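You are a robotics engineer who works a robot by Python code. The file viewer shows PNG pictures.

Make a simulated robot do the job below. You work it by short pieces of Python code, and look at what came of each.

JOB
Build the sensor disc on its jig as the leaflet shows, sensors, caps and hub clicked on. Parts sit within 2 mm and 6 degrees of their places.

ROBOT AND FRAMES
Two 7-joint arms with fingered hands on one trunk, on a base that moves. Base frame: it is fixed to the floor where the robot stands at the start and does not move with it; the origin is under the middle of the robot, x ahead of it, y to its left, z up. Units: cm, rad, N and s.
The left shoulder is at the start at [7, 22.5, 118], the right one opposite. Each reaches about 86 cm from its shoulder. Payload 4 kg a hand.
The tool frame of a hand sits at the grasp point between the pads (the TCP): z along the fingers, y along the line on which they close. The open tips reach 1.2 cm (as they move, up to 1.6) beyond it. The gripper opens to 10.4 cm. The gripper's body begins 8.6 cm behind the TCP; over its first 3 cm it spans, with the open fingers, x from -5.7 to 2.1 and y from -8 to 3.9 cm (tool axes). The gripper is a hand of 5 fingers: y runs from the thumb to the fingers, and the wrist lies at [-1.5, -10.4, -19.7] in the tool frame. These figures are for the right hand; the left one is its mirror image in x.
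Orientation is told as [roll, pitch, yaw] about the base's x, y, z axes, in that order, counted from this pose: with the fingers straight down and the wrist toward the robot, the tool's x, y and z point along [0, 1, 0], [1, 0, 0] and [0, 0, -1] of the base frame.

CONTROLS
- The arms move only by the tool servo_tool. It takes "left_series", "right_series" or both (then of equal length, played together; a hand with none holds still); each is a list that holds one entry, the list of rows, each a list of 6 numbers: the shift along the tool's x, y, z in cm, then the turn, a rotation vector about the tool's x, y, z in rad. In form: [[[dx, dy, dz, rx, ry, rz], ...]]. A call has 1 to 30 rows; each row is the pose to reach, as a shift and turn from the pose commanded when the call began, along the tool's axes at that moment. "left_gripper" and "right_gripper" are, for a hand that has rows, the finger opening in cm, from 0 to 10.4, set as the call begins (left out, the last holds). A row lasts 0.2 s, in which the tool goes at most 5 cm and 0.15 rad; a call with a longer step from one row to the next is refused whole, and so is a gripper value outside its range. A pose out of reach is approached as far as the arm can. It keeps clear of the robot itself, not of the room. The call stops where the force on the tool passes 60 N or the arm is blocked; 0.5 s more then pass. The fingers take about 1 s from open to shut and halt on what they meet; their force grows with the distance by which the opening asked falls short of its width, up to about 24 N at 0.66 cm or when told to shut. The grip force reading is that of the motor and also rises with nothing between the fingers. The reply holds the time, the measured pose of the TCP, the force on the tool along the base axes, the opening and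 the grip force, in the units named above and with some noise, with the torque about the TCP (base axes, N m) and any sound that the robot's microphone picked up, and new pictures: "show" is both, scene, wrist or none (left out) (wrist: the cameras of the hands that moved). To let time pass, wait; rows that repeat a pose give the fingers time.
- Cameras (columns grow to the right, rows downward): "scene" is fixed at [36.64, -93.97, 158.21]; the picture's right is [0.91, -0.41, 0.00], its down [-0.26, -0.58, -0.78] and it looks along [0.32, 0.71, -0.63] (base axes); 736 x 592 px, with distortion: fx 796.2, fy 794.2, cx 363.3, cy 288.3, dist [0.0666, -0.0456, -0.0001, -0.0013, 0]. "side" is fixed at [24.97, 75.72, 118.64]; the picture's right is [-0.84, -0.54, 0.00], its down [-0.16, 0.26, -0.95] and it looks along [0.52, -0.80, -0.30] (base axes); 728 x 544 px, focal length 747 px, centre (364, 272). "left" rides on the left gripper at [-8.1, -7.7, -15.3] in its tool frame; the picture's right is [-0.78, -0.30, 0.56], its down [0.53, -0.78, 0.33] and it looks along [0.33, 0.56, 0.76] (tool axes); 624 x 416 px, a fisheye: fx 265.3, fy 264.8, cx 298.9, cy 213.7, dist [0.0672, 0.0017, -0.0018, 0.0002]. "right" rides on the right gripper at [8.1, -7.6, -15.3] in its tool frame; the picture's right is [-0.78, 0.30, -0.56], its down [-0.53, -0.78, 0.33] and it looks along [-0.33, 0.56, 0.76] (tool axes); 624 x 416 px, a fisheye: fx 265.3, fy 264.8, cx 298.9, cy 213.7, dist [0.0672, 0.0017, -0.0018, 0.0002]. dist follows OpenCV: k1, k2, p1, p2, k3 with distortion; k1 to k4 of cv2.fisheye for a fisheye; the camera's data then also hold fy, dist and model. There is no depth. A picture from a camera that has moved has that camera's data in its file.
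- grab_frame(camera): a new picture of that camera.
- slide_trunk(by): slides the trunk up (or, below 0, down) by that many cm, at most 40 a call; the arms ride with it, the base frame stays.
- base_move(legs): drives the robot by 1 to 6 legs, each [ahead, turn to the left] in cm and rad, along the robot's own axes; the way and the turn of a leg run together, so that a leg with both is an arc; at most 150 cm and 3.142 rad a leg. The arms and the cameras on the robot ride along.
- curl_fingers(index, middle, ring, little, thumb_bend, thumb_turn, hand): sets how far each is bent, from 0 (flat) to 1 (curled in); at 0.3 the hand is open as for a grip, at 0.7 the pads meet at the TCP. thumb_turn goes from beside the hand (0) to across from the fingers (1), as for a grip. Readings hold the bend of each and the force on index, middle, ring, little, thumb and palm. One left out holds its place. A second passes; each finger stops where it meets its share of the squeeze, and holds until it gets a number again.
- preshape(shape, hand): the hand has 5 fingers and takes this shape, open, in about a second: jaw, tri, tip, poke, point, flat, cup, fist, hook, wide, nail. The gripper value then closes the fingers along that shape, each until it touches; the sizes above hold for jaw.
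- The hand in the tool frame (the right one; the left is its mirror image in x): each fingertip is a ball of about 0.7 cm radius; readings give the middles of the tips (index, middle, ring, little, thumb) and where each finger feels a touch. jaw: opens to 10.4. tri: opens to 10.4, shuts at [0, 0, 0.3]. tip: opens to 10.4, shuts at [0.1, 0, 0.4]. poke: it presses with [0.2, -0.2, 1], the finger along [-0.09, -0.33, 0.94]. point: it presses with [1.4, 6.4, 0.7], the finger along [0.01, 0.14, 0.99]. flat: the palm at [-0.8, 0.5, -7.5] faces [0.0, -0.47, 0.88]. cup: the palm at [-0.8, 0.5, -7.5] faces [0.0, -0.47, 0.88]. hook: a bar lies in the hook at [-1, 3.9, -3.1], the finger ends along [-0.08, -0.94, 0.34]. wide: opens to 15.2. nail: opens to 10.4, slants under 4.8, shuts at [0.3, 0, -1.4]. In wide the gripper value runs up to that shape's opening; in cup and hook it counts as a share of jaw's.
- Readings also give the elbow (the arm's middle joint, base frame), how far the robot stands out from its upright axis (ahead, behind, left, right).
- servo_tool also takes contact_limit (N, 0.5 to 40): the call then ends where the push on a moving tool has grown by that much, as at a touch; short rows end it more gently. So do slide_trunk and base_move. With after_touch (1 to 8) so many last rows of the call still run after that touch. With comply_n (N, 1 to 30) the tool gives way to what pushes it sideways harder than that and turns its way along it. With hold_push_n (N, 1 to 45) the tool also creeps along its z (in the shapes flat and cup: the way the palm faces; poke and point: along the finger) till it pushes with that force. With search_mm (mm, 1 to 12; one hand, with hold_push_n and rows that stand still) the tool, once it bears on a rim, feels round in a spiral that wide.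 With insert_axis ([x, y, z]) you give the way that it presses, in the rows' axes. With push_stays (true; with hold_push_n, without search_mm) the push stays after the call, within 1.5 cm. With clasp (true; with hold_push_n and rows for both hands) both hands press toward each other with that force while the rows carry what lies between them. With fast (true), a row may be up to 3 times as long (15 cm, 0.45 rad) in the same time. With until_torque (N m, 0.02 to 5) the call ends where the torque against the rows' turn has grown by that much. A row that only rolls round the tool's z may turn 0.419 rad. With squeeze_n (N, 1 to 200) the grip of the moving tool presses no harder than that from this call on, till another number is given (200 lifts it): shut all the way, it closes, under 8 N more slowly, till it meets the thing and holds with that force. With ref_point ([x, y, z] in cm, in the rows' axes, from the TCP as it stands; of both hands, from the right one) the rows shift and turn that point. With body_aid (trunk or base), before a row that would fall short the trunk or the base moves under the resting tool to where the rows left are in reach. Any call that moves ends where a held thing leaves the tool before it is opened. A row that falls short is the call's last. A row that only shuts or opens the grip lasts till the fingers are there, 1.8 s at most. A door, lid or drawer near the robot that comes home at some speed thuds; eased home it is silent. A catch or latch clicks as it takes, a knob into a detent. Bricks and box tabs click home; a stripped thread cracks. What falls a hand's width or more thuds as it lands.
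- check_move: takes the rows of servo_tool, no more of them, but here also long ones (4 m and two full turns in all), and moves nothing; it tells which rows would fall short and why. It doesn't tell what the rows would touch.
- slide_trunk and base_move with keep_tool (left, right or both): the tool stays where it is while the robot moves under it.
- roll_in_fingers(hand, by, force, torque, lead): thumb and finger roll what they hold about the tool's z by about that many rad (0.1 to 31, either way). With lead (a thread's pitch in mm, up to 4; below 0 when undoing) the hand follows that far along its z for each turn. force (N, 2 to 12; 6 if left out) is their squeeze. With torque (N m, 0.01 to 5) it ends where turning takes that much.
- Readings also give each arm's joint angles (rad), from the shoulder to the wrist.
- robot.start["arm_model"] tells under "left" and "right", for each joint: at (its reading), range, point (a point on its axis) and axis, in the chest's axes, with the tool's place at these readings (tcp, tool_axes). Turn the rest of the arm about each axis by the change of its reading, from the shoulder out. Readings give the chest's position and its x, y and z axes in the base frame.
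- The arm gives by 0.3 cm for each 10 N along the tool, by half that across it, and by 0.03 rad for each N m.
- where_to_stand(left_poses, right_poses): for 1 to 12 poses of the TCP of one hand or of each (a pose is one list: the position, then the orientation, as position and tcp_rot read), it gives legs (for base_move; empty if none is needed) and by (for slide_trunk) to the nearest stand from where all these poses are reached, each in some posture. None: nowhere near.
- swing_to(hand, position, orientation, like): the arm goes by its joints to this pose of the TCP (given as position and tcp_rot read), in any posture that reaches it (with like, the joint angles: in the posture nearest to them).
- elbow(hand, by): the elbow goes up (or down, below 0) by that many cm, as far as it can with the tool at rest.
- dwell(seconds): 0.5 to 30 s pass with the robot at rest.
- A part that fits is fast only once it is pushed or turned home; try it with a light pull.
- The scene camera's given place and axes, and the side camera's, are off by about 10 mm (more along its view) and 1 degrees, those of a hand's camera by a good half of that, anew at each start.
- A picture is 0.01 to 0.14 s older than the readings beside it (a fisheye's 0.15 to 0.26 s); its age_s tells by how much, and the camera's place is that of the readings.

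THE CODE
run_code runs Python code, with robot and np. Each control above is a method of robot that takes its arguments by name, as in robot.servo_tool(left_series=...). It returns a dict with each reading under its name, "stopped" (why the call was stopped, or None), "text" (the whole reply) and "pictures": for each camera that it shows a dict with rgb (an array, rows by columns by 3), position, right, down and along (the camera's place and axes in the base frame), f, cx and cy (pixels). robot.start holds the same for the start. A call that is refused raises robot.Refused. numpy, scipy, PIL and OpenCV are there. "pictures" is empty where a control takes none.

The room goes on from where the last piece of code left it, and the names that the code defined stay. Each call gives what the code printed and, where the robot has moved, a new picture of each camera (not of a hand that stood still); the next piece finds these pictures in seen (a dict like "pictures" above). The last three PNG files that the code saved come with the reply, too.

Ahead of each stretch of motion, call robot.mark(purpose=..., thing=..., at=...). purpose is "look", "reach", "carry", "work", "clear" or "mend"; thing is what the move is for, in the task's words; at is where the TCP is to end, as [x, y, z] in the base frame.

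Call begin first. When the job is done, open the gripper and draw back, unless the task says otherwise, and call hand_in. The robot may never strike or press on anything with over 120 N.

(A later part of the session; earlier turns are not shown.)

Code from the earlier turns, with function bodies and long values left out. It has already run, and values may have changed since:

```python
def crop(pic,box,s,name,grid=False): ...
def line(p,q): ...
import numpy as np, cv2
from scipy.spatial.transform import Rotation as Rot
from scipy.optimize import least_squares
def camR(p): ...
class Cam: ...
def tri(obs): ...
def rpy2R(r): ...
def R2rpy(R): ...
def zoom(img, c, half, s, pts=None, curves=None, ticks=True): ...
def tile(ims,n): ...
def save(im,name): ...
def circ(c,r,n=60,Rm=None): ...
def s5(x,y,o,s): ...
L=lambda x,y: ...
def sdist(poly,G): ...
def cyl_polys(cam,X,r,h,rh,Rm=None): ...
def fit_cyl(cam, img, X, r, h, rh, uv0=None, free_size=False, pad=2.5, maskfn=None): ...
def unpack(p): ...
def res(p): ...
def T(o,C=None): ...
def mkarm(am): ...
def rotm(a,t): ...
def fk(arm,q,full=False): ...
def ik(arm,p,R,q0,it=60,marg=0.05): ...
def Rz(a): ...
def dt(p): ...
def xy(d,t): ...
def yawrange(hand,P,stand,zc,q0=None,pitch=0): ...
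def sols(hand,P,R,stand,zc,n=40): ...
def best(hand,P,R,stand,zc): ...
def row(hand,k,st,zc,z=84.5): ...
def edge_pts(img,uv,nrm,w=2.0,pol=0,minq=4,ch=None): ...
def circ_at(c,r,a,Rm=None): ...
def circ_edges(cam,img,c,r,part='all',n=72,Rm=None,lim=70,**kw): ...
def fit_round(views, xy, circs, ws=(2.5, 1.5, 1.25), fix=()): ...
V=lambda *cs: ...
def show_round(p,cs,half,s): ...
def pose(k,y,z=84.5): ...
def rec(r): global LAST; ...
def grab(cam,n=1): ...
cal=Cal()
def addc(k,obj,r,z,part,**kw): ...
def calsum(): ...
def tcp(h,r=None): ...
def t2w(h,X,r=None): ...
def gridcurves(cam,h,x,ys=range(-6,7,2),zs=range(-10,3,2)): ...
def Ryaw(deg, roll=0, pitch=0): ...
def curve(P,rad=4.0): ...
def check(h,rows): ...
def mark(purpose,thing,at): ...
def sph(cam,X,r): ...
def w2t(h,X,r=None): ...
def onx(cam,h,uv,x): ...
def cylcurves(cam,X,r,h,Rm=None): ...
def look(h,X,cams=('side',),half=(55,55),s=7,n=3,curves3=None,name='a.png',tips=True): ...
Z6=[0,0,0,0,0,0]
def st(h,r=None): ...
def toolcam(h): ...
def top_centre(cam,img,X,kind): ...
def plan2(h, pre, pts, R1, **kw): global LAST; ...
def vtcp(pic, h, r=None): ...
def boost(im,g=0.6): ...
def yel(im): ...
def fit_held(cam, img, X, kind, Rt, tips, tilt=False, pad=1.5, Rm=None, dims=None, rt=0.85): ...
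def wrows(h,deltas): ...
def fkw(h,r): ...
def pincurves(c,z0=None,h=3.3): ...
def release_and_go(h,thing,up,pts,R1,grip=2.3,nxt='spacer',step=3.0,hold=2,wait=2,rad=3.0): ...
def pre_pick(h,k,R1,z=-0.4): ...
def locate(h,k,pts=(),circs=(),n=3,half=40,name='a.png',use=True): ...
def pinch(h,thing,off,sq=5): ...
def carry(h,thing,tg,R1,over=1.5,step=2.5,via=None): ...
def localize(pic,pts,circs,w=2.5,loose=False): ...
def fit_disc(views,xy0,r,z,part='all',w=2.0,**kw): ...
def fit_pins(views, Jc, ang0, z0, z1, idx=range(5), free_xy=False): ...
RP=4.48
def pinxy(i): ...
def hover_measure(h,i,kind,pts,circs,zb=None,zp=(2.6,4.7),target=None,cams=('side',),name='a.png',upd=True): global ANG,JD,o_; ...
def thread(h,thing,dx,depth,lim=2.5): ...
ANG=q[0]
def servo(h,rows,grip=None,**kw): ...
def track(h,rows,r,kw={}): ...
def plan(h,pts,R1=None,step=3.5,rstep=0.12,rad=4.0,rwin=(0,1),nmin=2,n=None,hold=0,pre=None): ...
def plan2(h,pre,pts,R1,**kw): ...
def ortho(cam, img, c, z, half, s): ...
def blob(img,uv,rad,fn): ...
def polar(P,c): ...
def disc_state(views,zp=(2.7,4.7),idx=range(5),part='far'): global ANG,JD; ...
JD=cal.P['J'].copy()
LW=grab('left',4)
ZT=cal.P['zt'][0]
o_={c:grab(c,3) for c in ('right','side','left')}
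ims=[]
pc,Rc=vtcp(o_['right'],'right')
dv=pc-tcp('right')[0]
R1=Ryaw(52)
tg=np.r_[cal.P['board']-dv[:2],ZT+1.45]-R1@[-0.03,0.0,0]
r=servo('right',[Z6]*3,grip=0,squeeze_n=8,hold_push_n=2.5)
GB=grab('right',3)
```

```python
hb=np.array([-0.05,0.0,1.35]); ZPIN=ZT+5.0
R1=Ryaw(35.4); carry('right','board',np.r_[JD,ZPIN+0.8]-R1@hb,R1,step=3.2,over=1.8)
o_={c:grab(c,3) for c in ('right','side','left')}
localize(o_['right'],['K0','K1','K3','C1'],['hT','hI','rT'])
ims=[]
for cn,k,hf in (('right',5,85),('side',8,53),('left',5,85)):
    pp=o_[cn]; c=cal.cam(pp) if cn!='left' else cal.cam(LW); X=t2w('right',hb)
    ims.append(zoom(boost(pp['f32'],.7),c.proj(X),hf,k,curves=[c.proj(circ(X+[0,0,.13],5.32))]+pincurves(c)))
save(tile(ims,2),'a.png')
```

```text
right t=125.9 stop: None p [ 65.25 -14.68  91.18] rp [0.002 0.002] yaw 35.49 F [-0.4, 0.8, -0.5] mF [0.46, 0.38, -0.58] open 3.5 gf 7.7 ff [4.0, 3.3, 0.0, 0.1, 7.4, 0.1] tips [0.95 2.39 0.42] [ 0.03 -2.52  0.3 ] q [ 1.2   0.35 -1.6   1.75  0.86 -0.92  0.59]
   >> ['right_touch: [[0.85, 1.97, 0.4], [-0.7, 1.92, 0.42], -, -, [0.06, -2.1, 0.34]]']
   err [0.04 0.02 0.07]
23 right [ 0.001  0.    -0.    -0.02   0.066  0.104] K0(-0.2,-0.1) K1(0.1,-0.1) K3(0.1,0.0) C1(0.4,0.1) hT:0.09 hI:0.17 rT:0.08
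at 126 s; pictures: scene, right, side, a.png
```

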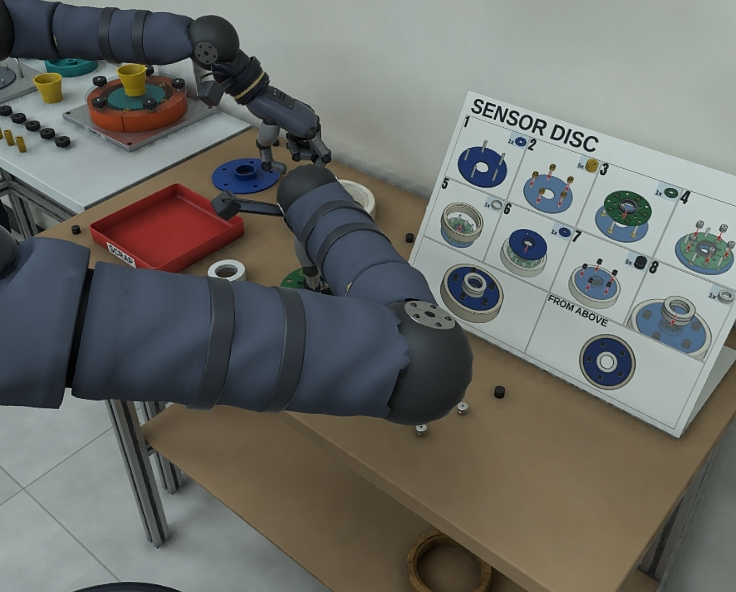

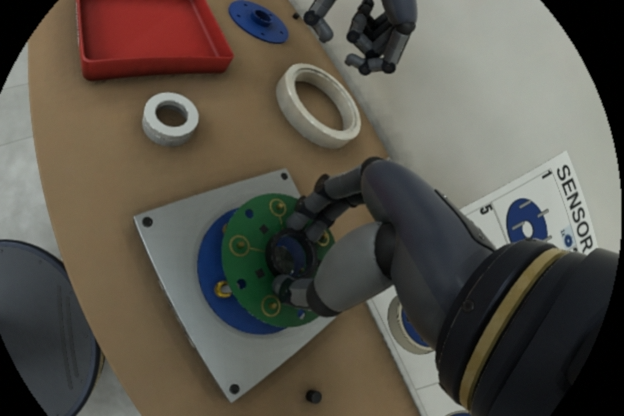

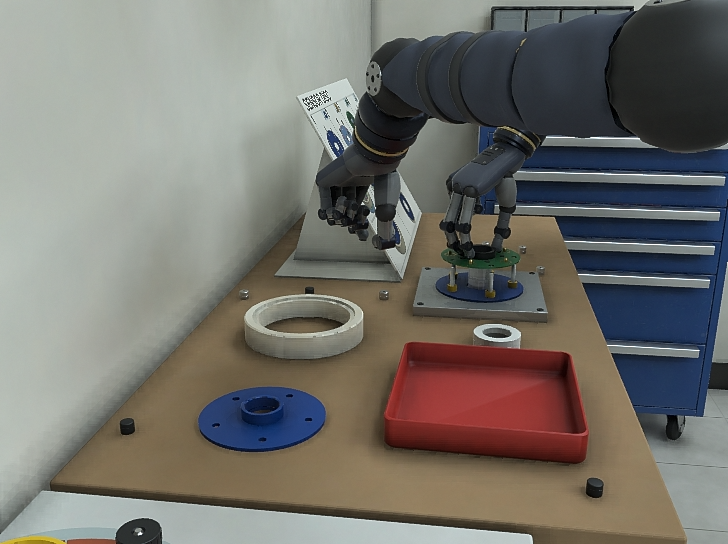

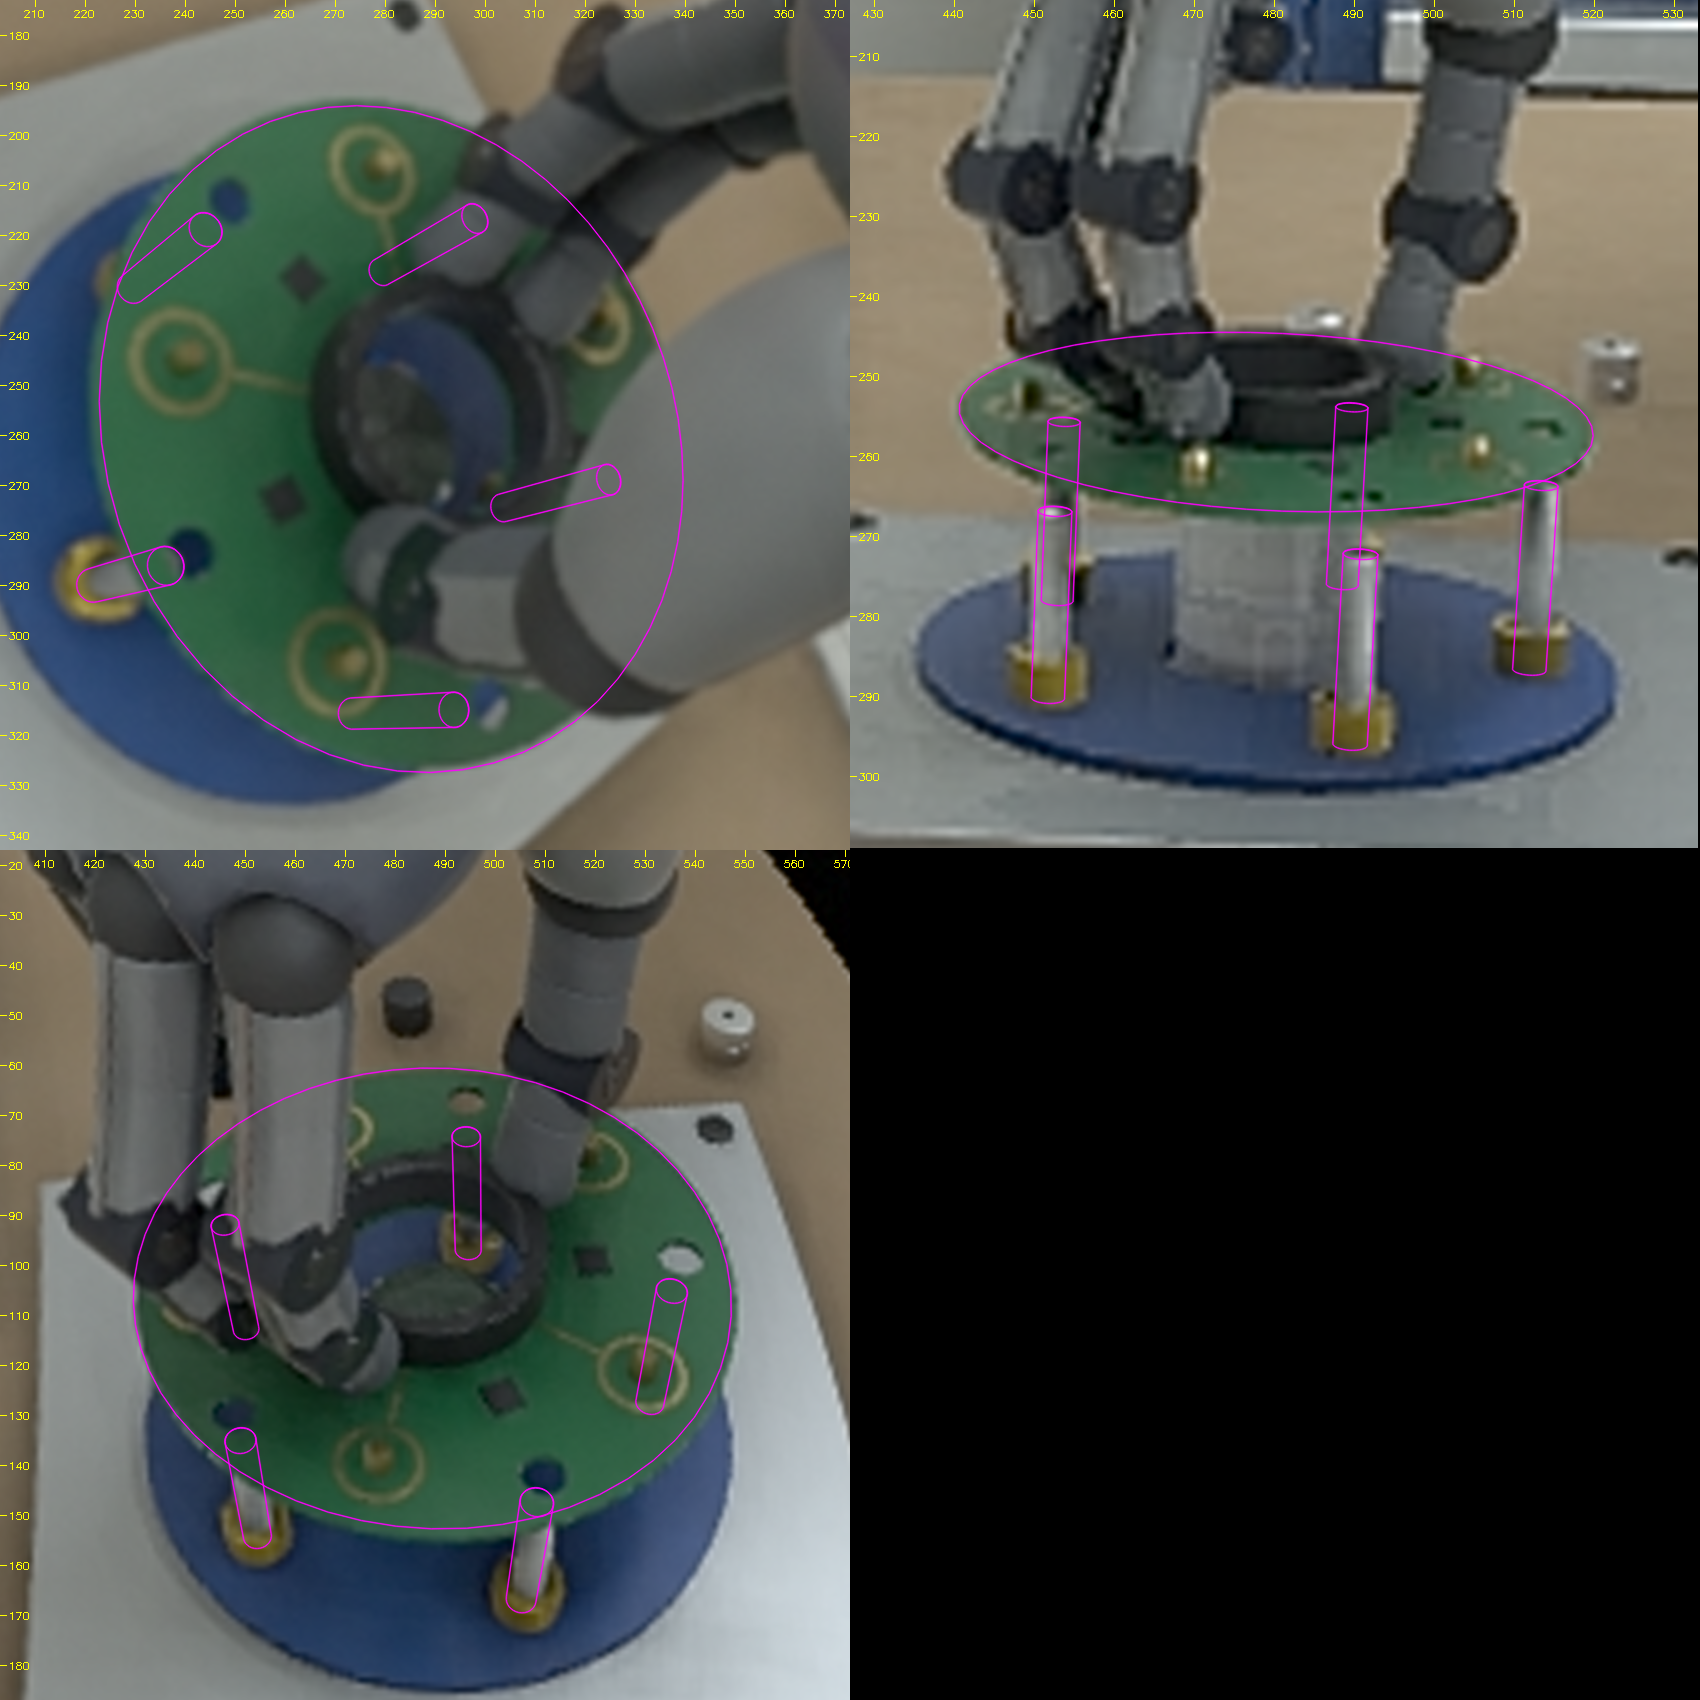

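```python
lib9=r'''
def plate_geom(p,Rout,rhole,n5=5):
    Q=Rot.from_rotvec([p[3],p[4],0]).as_matrix()
    G=[(p[:3],Rout)]+[(p[:3]+Q@[RP*np.cos(p[5]+i*2*np.pi/5),RP*np.sin(p[5]+i*2*np.pi/5),0],rhole) for i in range(n5)]
    return Q,G
def fit_plate(views,p0,Rout,rhole,thick,ws=(3,1.75,1.25),fixtilt=False):
    # views: (cam,img,visible hole ids); p: top centre xyz, tilt rx ry, angle of hole 0
    p=np.array(p0,float); p=np.r_[p,Rout,rhole]
    for w in ws:
        Q,G=plate_geom(p,p[6],p[7]); E=[]
        for c,im,hs in views:
            E.append((c,0,0,*circ_edges(c,im,G[0][0],G[0][1],'far',n=120,Rm=Q,lim=100,w=w,minq=8)))
            E.append((c,0,thick,*circ_edges(c,im,G[0][0]-Q[:,2]*thick,G[0][1],'near',n=120,Rm=Q,lim=75,w=w,minq=8)))
            for i in hs: E.append((c,i+1,0,*circ_edges(c,im,G[i+1][0],G[i+1][1],'all',n=20,Rm=Q,w=min(w,2),minq=6)))
        def res(p):
            Q,G=plate_geom(p,p[6],p[7])
            return np.concatenate([((c.proj(circ_at(G[j][0]-Q[:,2]*dz,G[j][1],a,Q))-e)*n).sum(1) for c,j,dz,a,e,n in E]+[[(p[6]-Rout)*30,(p[7]-rhole)*10],p[3:5]*(1000 if fixtilt else 3)])
        o=least_squares(res,p,loss='cauchy',f_scale=0.3); p=o.x
    return p,np.median(np.abs(o.fun))
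def plate_curves(c,p):
    Q,G=plate_geom(p,p[6],p[7]); return [c.proj(circ(C,r,50,Q)) for C,r in G]
'''
open('lib9.py','w').write(lib9); exec(lib9)
localize(o_['left'],['K0','K1','K3','S4','C1','S1'],['hT','hI'])
vw={k:(cal.cam(p),p['f32']) for k,p in o_.items()}
JD=fit_disc([vw['left'],vw['side'],vw['right']],JD,cal.circle('bN')[1],cal.circle('bN')[0][2],'near'); print('disc',JD,JD-cal.P['J'])
q,e=fit_pins([vw['left'],vw['side']],JD,ANG,ZT+2.6,ZT+3.3,idx=[3,4,0]); print(np.degrees(q[0]),np.degrees(ANG),e)
pb,e=fit_plate([(*vw['right'],[0,1,4]),(*vw['left'],[0,1,3,4]),(*vw['side'],[])],[*(t2w('right',hb)+[0,0,.1]),0,0,ANG],5.32,0.36,0.13)
print(pb,e,'height',pb[2]-ZT,'move',JD-pb[:2],'turn deg',np.degrees(ANG-pb[5]),'tilt deg',np.degrees(pb[3:5]))
ims=[]
for cn,k,hf in (('right',5,85),('side',8,53),('left',5,85)):
    c,im=vw[cn]; ims.append(zoom(boost(im,.7),c.proj(pb[:3]),hf,k,curves=plate_curves(c,pb)+pincurves(c,h=pb[2]-ZT-1.69)))
save(tile(ims,2),'a.png')
```

```text
24 left [-0.001  0.     0.     0.007 -0.019  0.022] K0(-0.2,-0.1) K1(0.0,-0.0) K3(-0.0,-0.0) S4(-0.1,0.0) C1(0.1,-0.0) S1(0.1,0.0) hT:0.10 hI:0.19
disc [ 65.236 -14.711] [0.017 0.048]
-155.13152553480114 -155.21848781286994 0.10371315698389116
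[ 65.231 -14.632  89.968  -0.006  -0.004  -2.71    5.343   0.333] 0.19343027192035264 height 6.008595061642836 move [ 0.005 -0.079] turn deg 0.054741042977248126 tilt deg [-0.329 -0.239]
at 126 s; pictures: a.png
```

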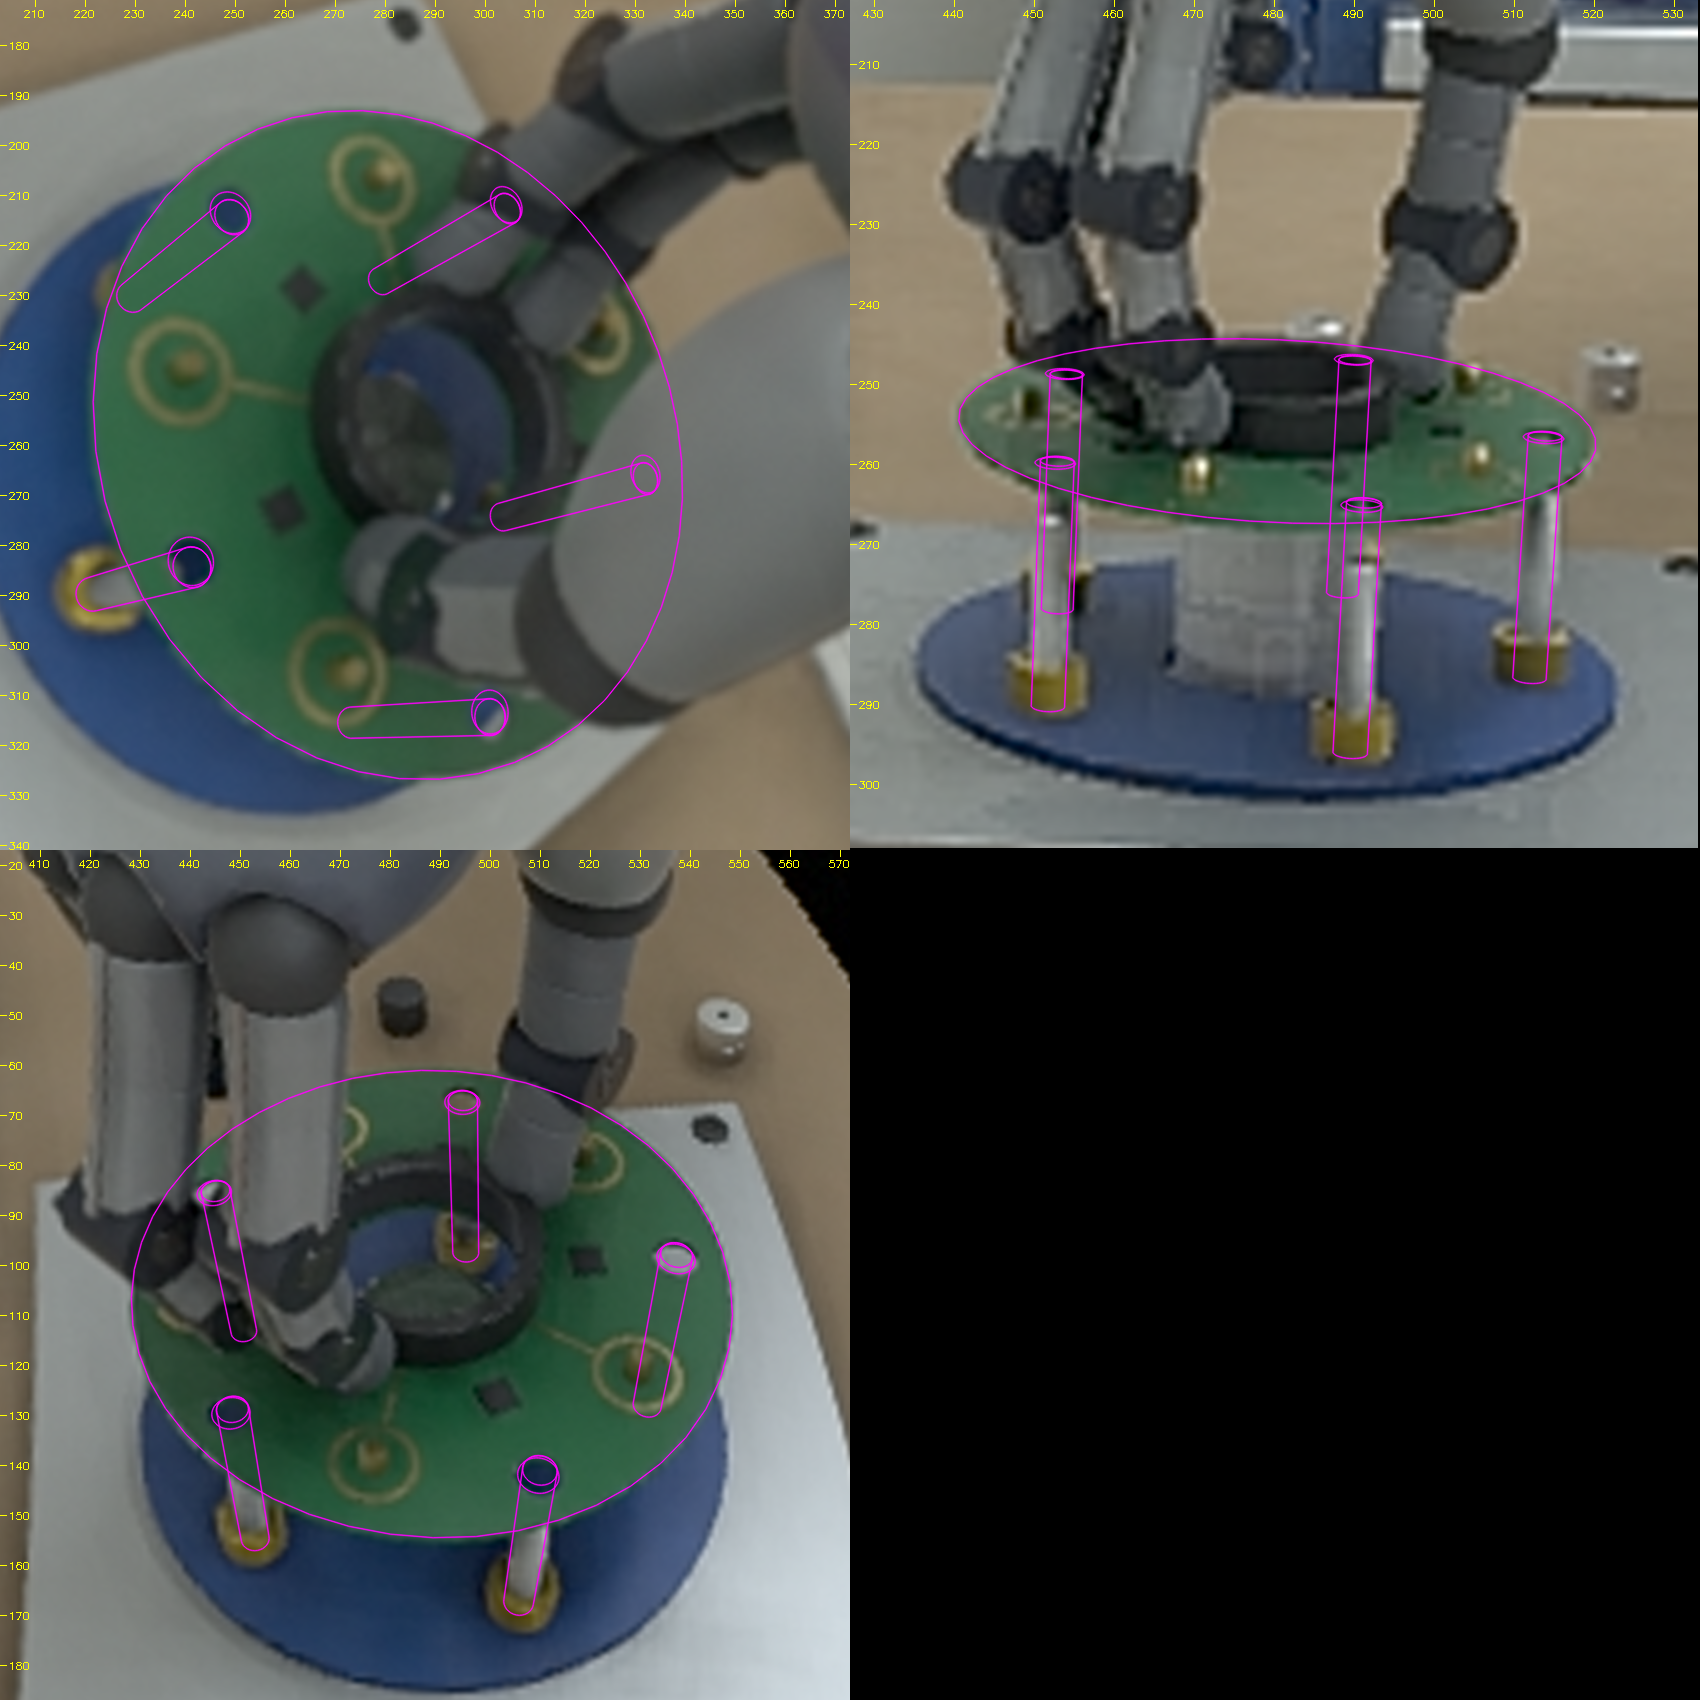

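```python
def descend(h,txy,zs,lim=3,rowlen=0.35,gain=1.0,**kw):
    for z in zs:
        p=tcp(h)[0]; d=np.r_[gain*(txy-p[:2]),z-p[2]]; n=max(1,int(np.ceil(abs(d[2])/rowlen)))
        rows=wrows(h,[np.r_[d[:2]*min(1,(i+1)/max(1,n/2)),d[2]*(i+1)/n] for i in range(n)])
        r=servo(h,rows,contact_limit=lim,**kw); print('   off line',(tcp(h)[0][:2]-txy).round(2))
        if r['stopped']: break
    return r
p=tcp('right')[0]; txy=p[:2]+[0.005,-0.07]; zseat=p[2]-(6.0-0.13-2.40)
mark('carry','board',np.r_[txy,zseat])
r=descend('right',txy,[p[2]-0.68,p[2]-1.35])
o_=look('right',np.r_[JD,ZT+4.8],cams=('side',),half=(85,85),s=5,tips=False,n=1)
```

```text
right t=126.8 stop: None p [ 65.22 -14.77  90.5 ] rp [0.003 0.002] yaw 35.49 F [-0.7, 0.4, -0.8] mF None open 3.5 gf 8.4 ff [4.0, 3.2, 0.0, 0.1, 7.3, 0.1] tips [0.95 2.39 0.42] [ 0.03 -2.52  0.3 ] q [ 1.18  0.35 -1.61  1.75  0.84 -0.91  0.59]
   >> ['right_touch: [[0.77, 1.85, 0.38], [-0.74, 1.91, 0.35], -, -, [0.09, -2.13, 0.32]]']
   err [-0.   -0.    0.06]
   off line [-0.03 -0.02]
right t=127.6 stop: None p [ 65.17 -14.78  89.77] rp [0.002 0.002] yaw 35.49 F [-0.5, -0.2, -0.3] mF None open 3.5 gf 7.8 ff [3.9, 3.1, 0.0, 0.1, 7.3, 0.0] tips [0.95 2.39 0.42] [ 0.03 -2.52  0.3 ] q [ 1.17  0.35 -1.61  1.73  0.83 -0.9   0.58]
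   >> ['right_touch: [[0.76, 1.9, 0.38], [-0.71, 1.92, 0.38], -, -, [0.14, -2.1, 0.31]]']
   err [-0.09 -0.03 -0.01]
   off line [-0.08 -0.03]
at 128 s; pictures: scene, right, side, a.png
```

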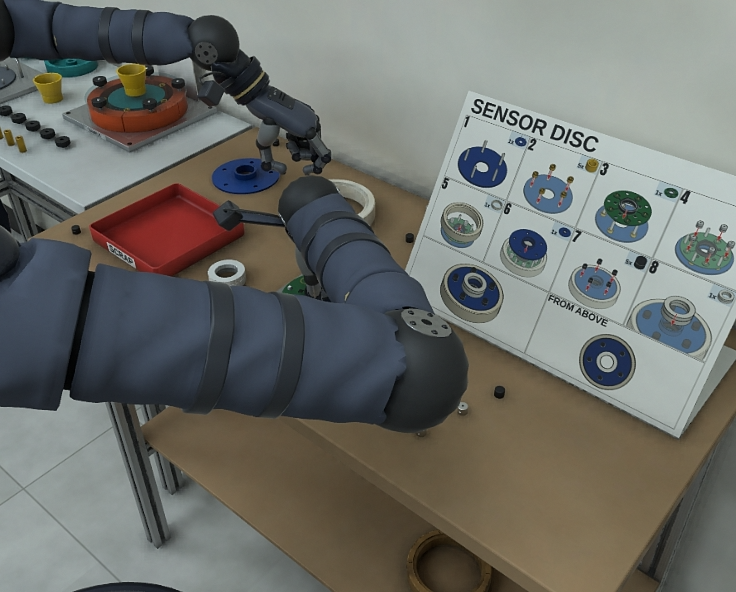

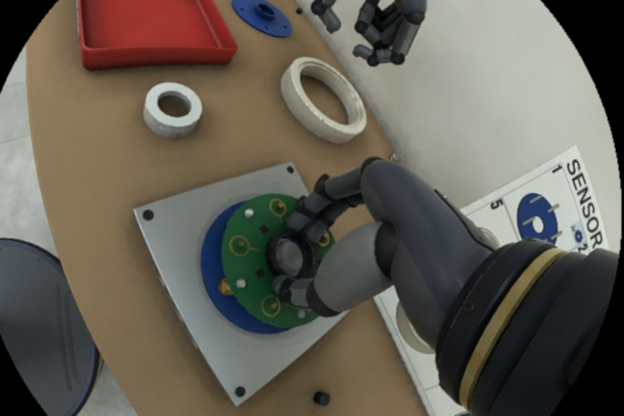

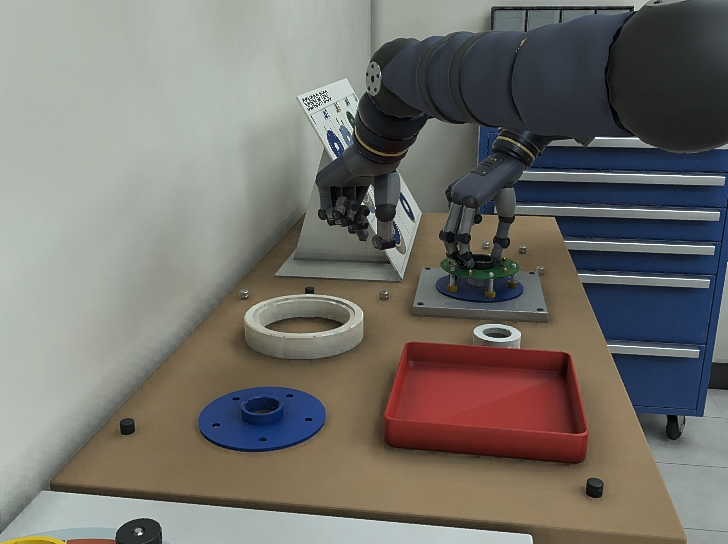

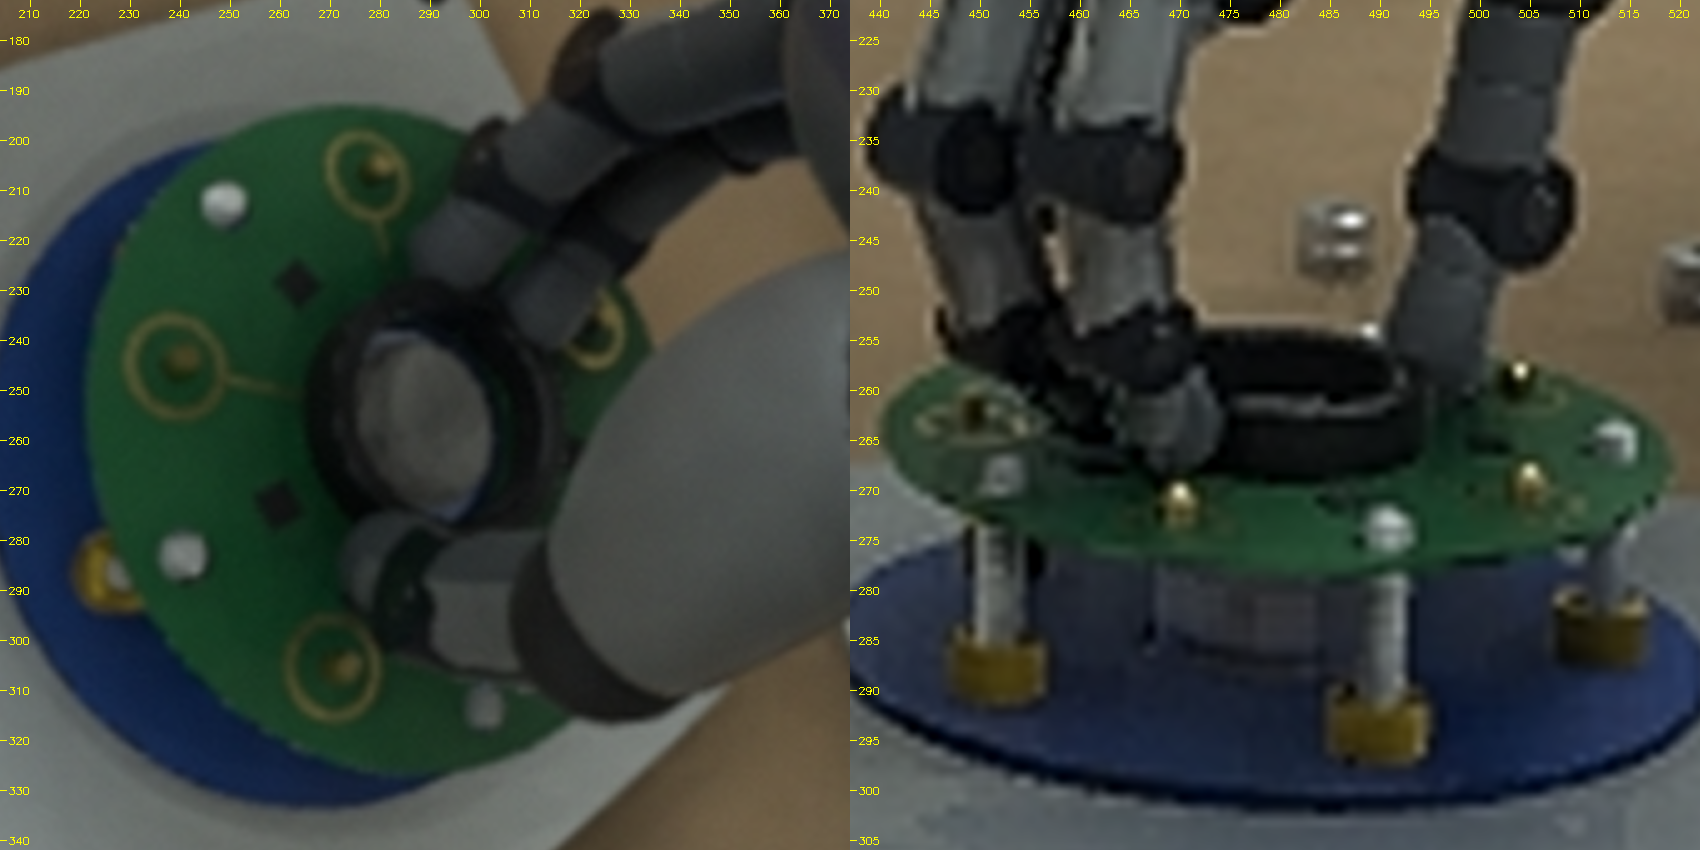

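```python
r=descend('right',txy,[zseat-0.15],lim=2.5); print(zseat)
o_=look('right',np.r_[JD,ZT+3.3],cams=('side',),half=(85,85),s=5,tips=False,n=1)
```

```text
right t=130.1 stop: stopped in row 7 (right hand): the force on the tool changed by as much as was asked; the commanded pose now lies on the row's line, as far along as the tool got p [ 65.32 -14.65  87.87] rp [0.002 0.   ] yaw 35.49 F [2.1, -2.0, 1.7] mF None open 3.03 gf 7.8 ff [2.8, 4.0, 0.0, 0.0, 6.8, 0.0] tips [0.82 2.03 0.46] [-0.08 -2.29  0.32] q [ 1.14  0.34 -1.62  1.7   0.8  -0.86  0.58]
   >> ['right_touch: [[0.78, 1.85, 0.37], [-0.63, 1.98, 1.12], -, -, [0.1, -2.1, 0.36]]', "stopped in row 7 (right hand): the force on the tool changed by as much as was asked; the commanded pose now lies on the row's line, as far along as the tool got"]
   off line [0.06 0.1 ]
87.71000000000001
at 130 s; pictures: scene, right, side, a.png
```

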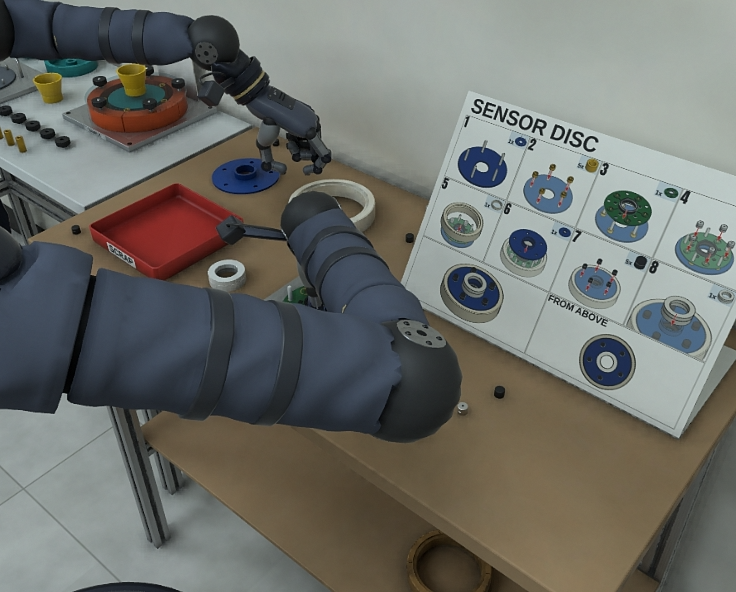

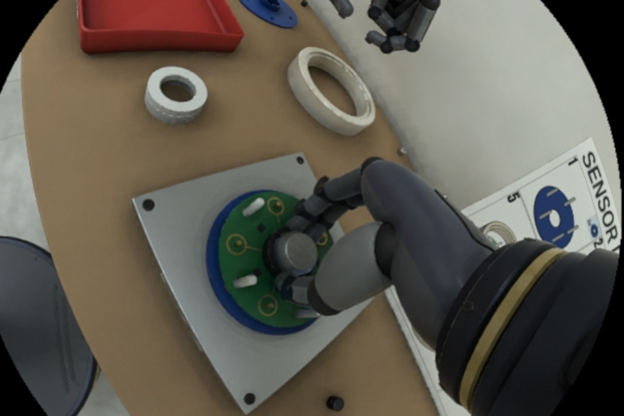

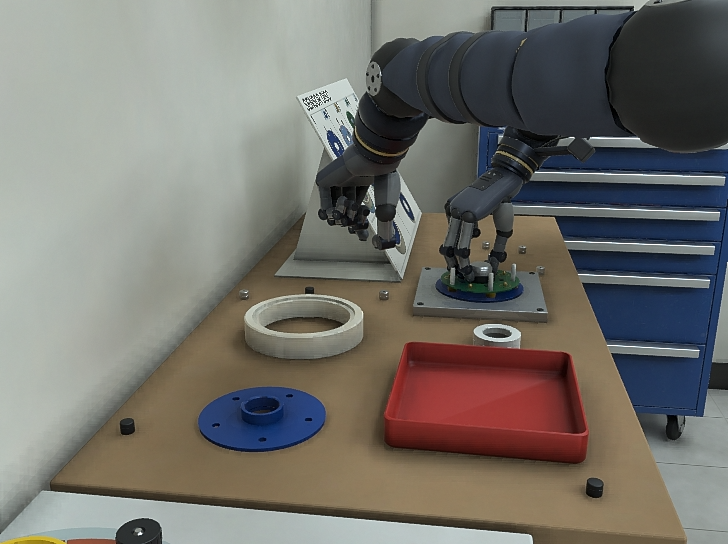

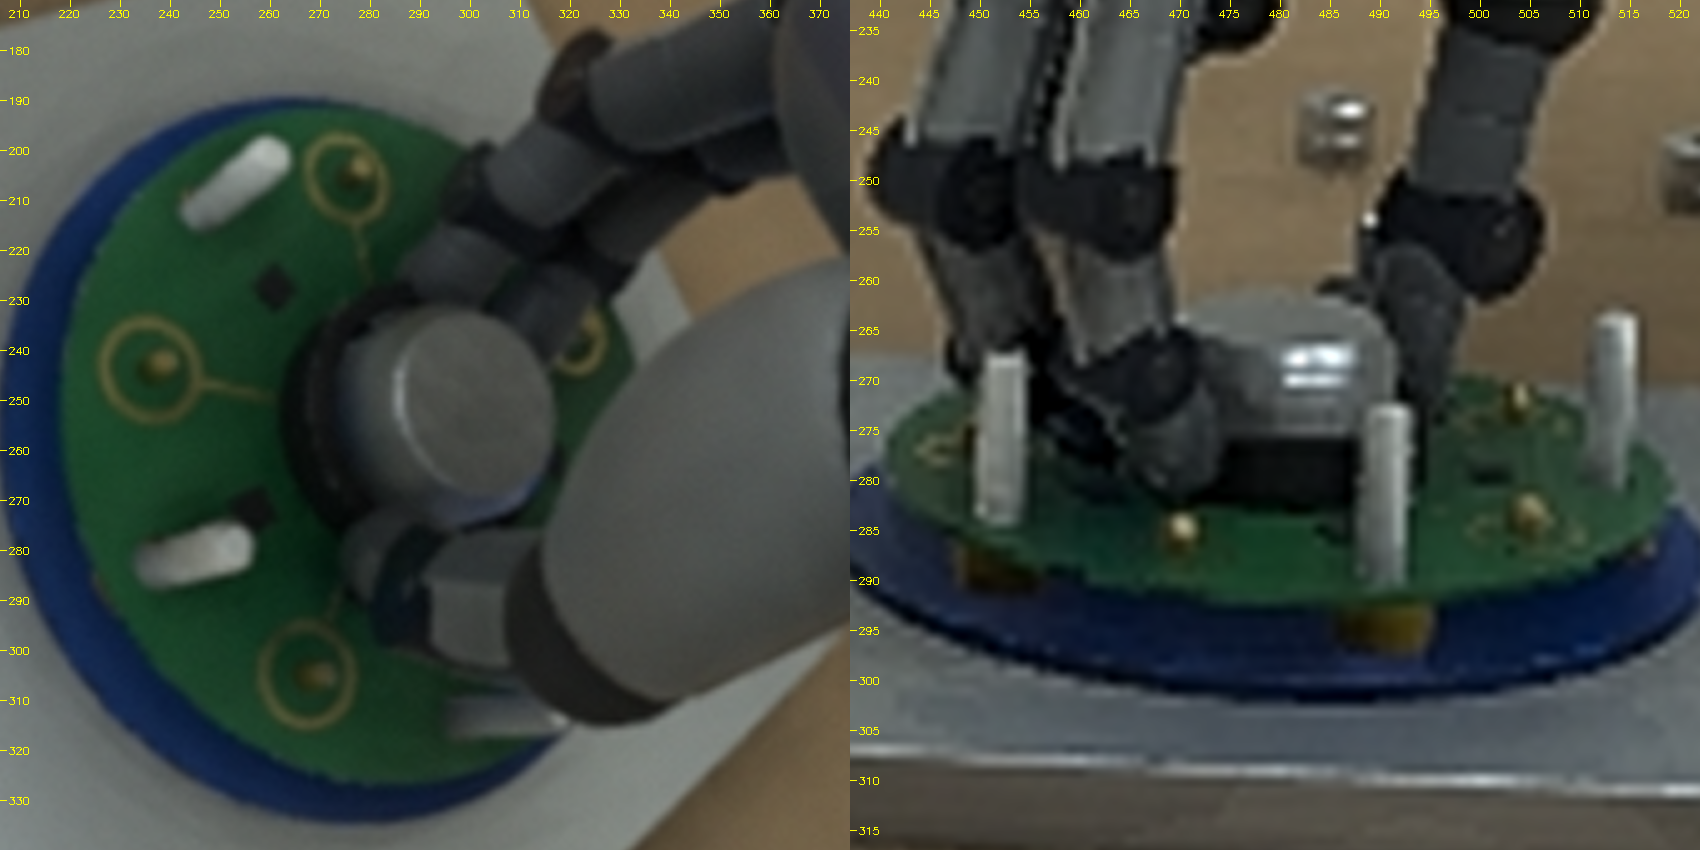

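```python
R1=Ryaw(65); tg=np.r_[cal.P['S3'],ZT+6]; p0=tcp('right')[0]
release_and_go('right','board',3.8,[np.r_[tg[:2],p0[2]+4],tg],R1,grip=4.1,nxt='sensor',step=4,hold=0,rad=5)
r=rec(robot.preshape(shape='tip',hand='right')); st('right')
Sc=grab('scene',4); Sd=grab('side',4); LW=grab('left',4)
localize(LW,['K0','K1','K2','K3','S4','C1','S1'],['hT','hI'])
vw=[(cal.cam(p),p['f32']) for p in (Sc,Sd,LW)]
pb,e=fit_plate([(*v_,[]) for v_ in vw],[*JD,ZT+2.53,0,0,ANG],5.33,0.34,0.13); print(pb,e,pb[2]-cal.P['zt'],pb[:2]-cal.P['J'])
ims=[]
for (c,im),k in zip(vw,(8,8,6)):
    ims.append(zoom(im,c.proj(np.r_[JD,ZT+2.5]),(400//k,330//k),k,curves=[c.proj(circ(pb[:3],5.33))]))
save(tile(ims,2),'a.png')
```

```text
right t=132.2 stop: None p [ 65.31 -14.81  91.65] rp [0.002 0.002] yaw 35.49 F [0.2, -0.4, 0.3] mF None open 4.13 gf 0.0 ff [0.0, 0.0, 0.1, 0.1, 0.0, 0.0] tips [0.74 2.63 0.33] [-0.07 -2.84  0.33] q [ 1.19  0.35 -1.58  1.76  0.86 -0.93  0.58]
   err [-0.01 -0.16  0.03]
right t=134.4 stop: None p [ 74.44 -37.79  89.94] rp [ 0.    -0.003] yaw 65.00 F [-0.2, 0.1, -0.4] mF None open 4.13 gf 0.1 ff [0.1, 0.0, 0.1, 0.0, 0.0, 0.0] tips [0.74 2.63 0.33] [-0.07 -2.84  0.33] q [ 1.18  0.76 -1.48  1.42  1.89 -0.96 -1.05]
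   err [-0.07  0.02 -0.02]
right t=135.3 stop: None p [ 74.64 -37.78  90.04] rp [-0.001 -0.003] yaw 65.06 F [0.1, 0.5, 0.1] mF None open 9.14 gf 0.1 ff [0.0, 0.1, 0.0, 0.0, 0.0, 0.0] tips [0.16 5.82 0.24] [-0.01 -5.87  0.26] q [ 1.18  0.76 -1.48  1.42  1.88 -0.96 -1.05]
25 left [ 0.    -0.001  0.001  0.04   0.022 -0.038] K0(-0.2,-0.0) K1(0.0,0.0) K2(-0.1,0.0) K3(0.0,0.1) S4(-0.0,0.1) C1(0.1,-0.0) S1(0.0,-0.1) hT:0.08 hI:0.18
[  65.183  -14.679   86.69     0.003    0.005 -112.294    5.327    0.34 ] 0.17863024849882972 [2.728] [-0.037  0.081]
at 137 s; pictures: scene, right, side, a.png
```

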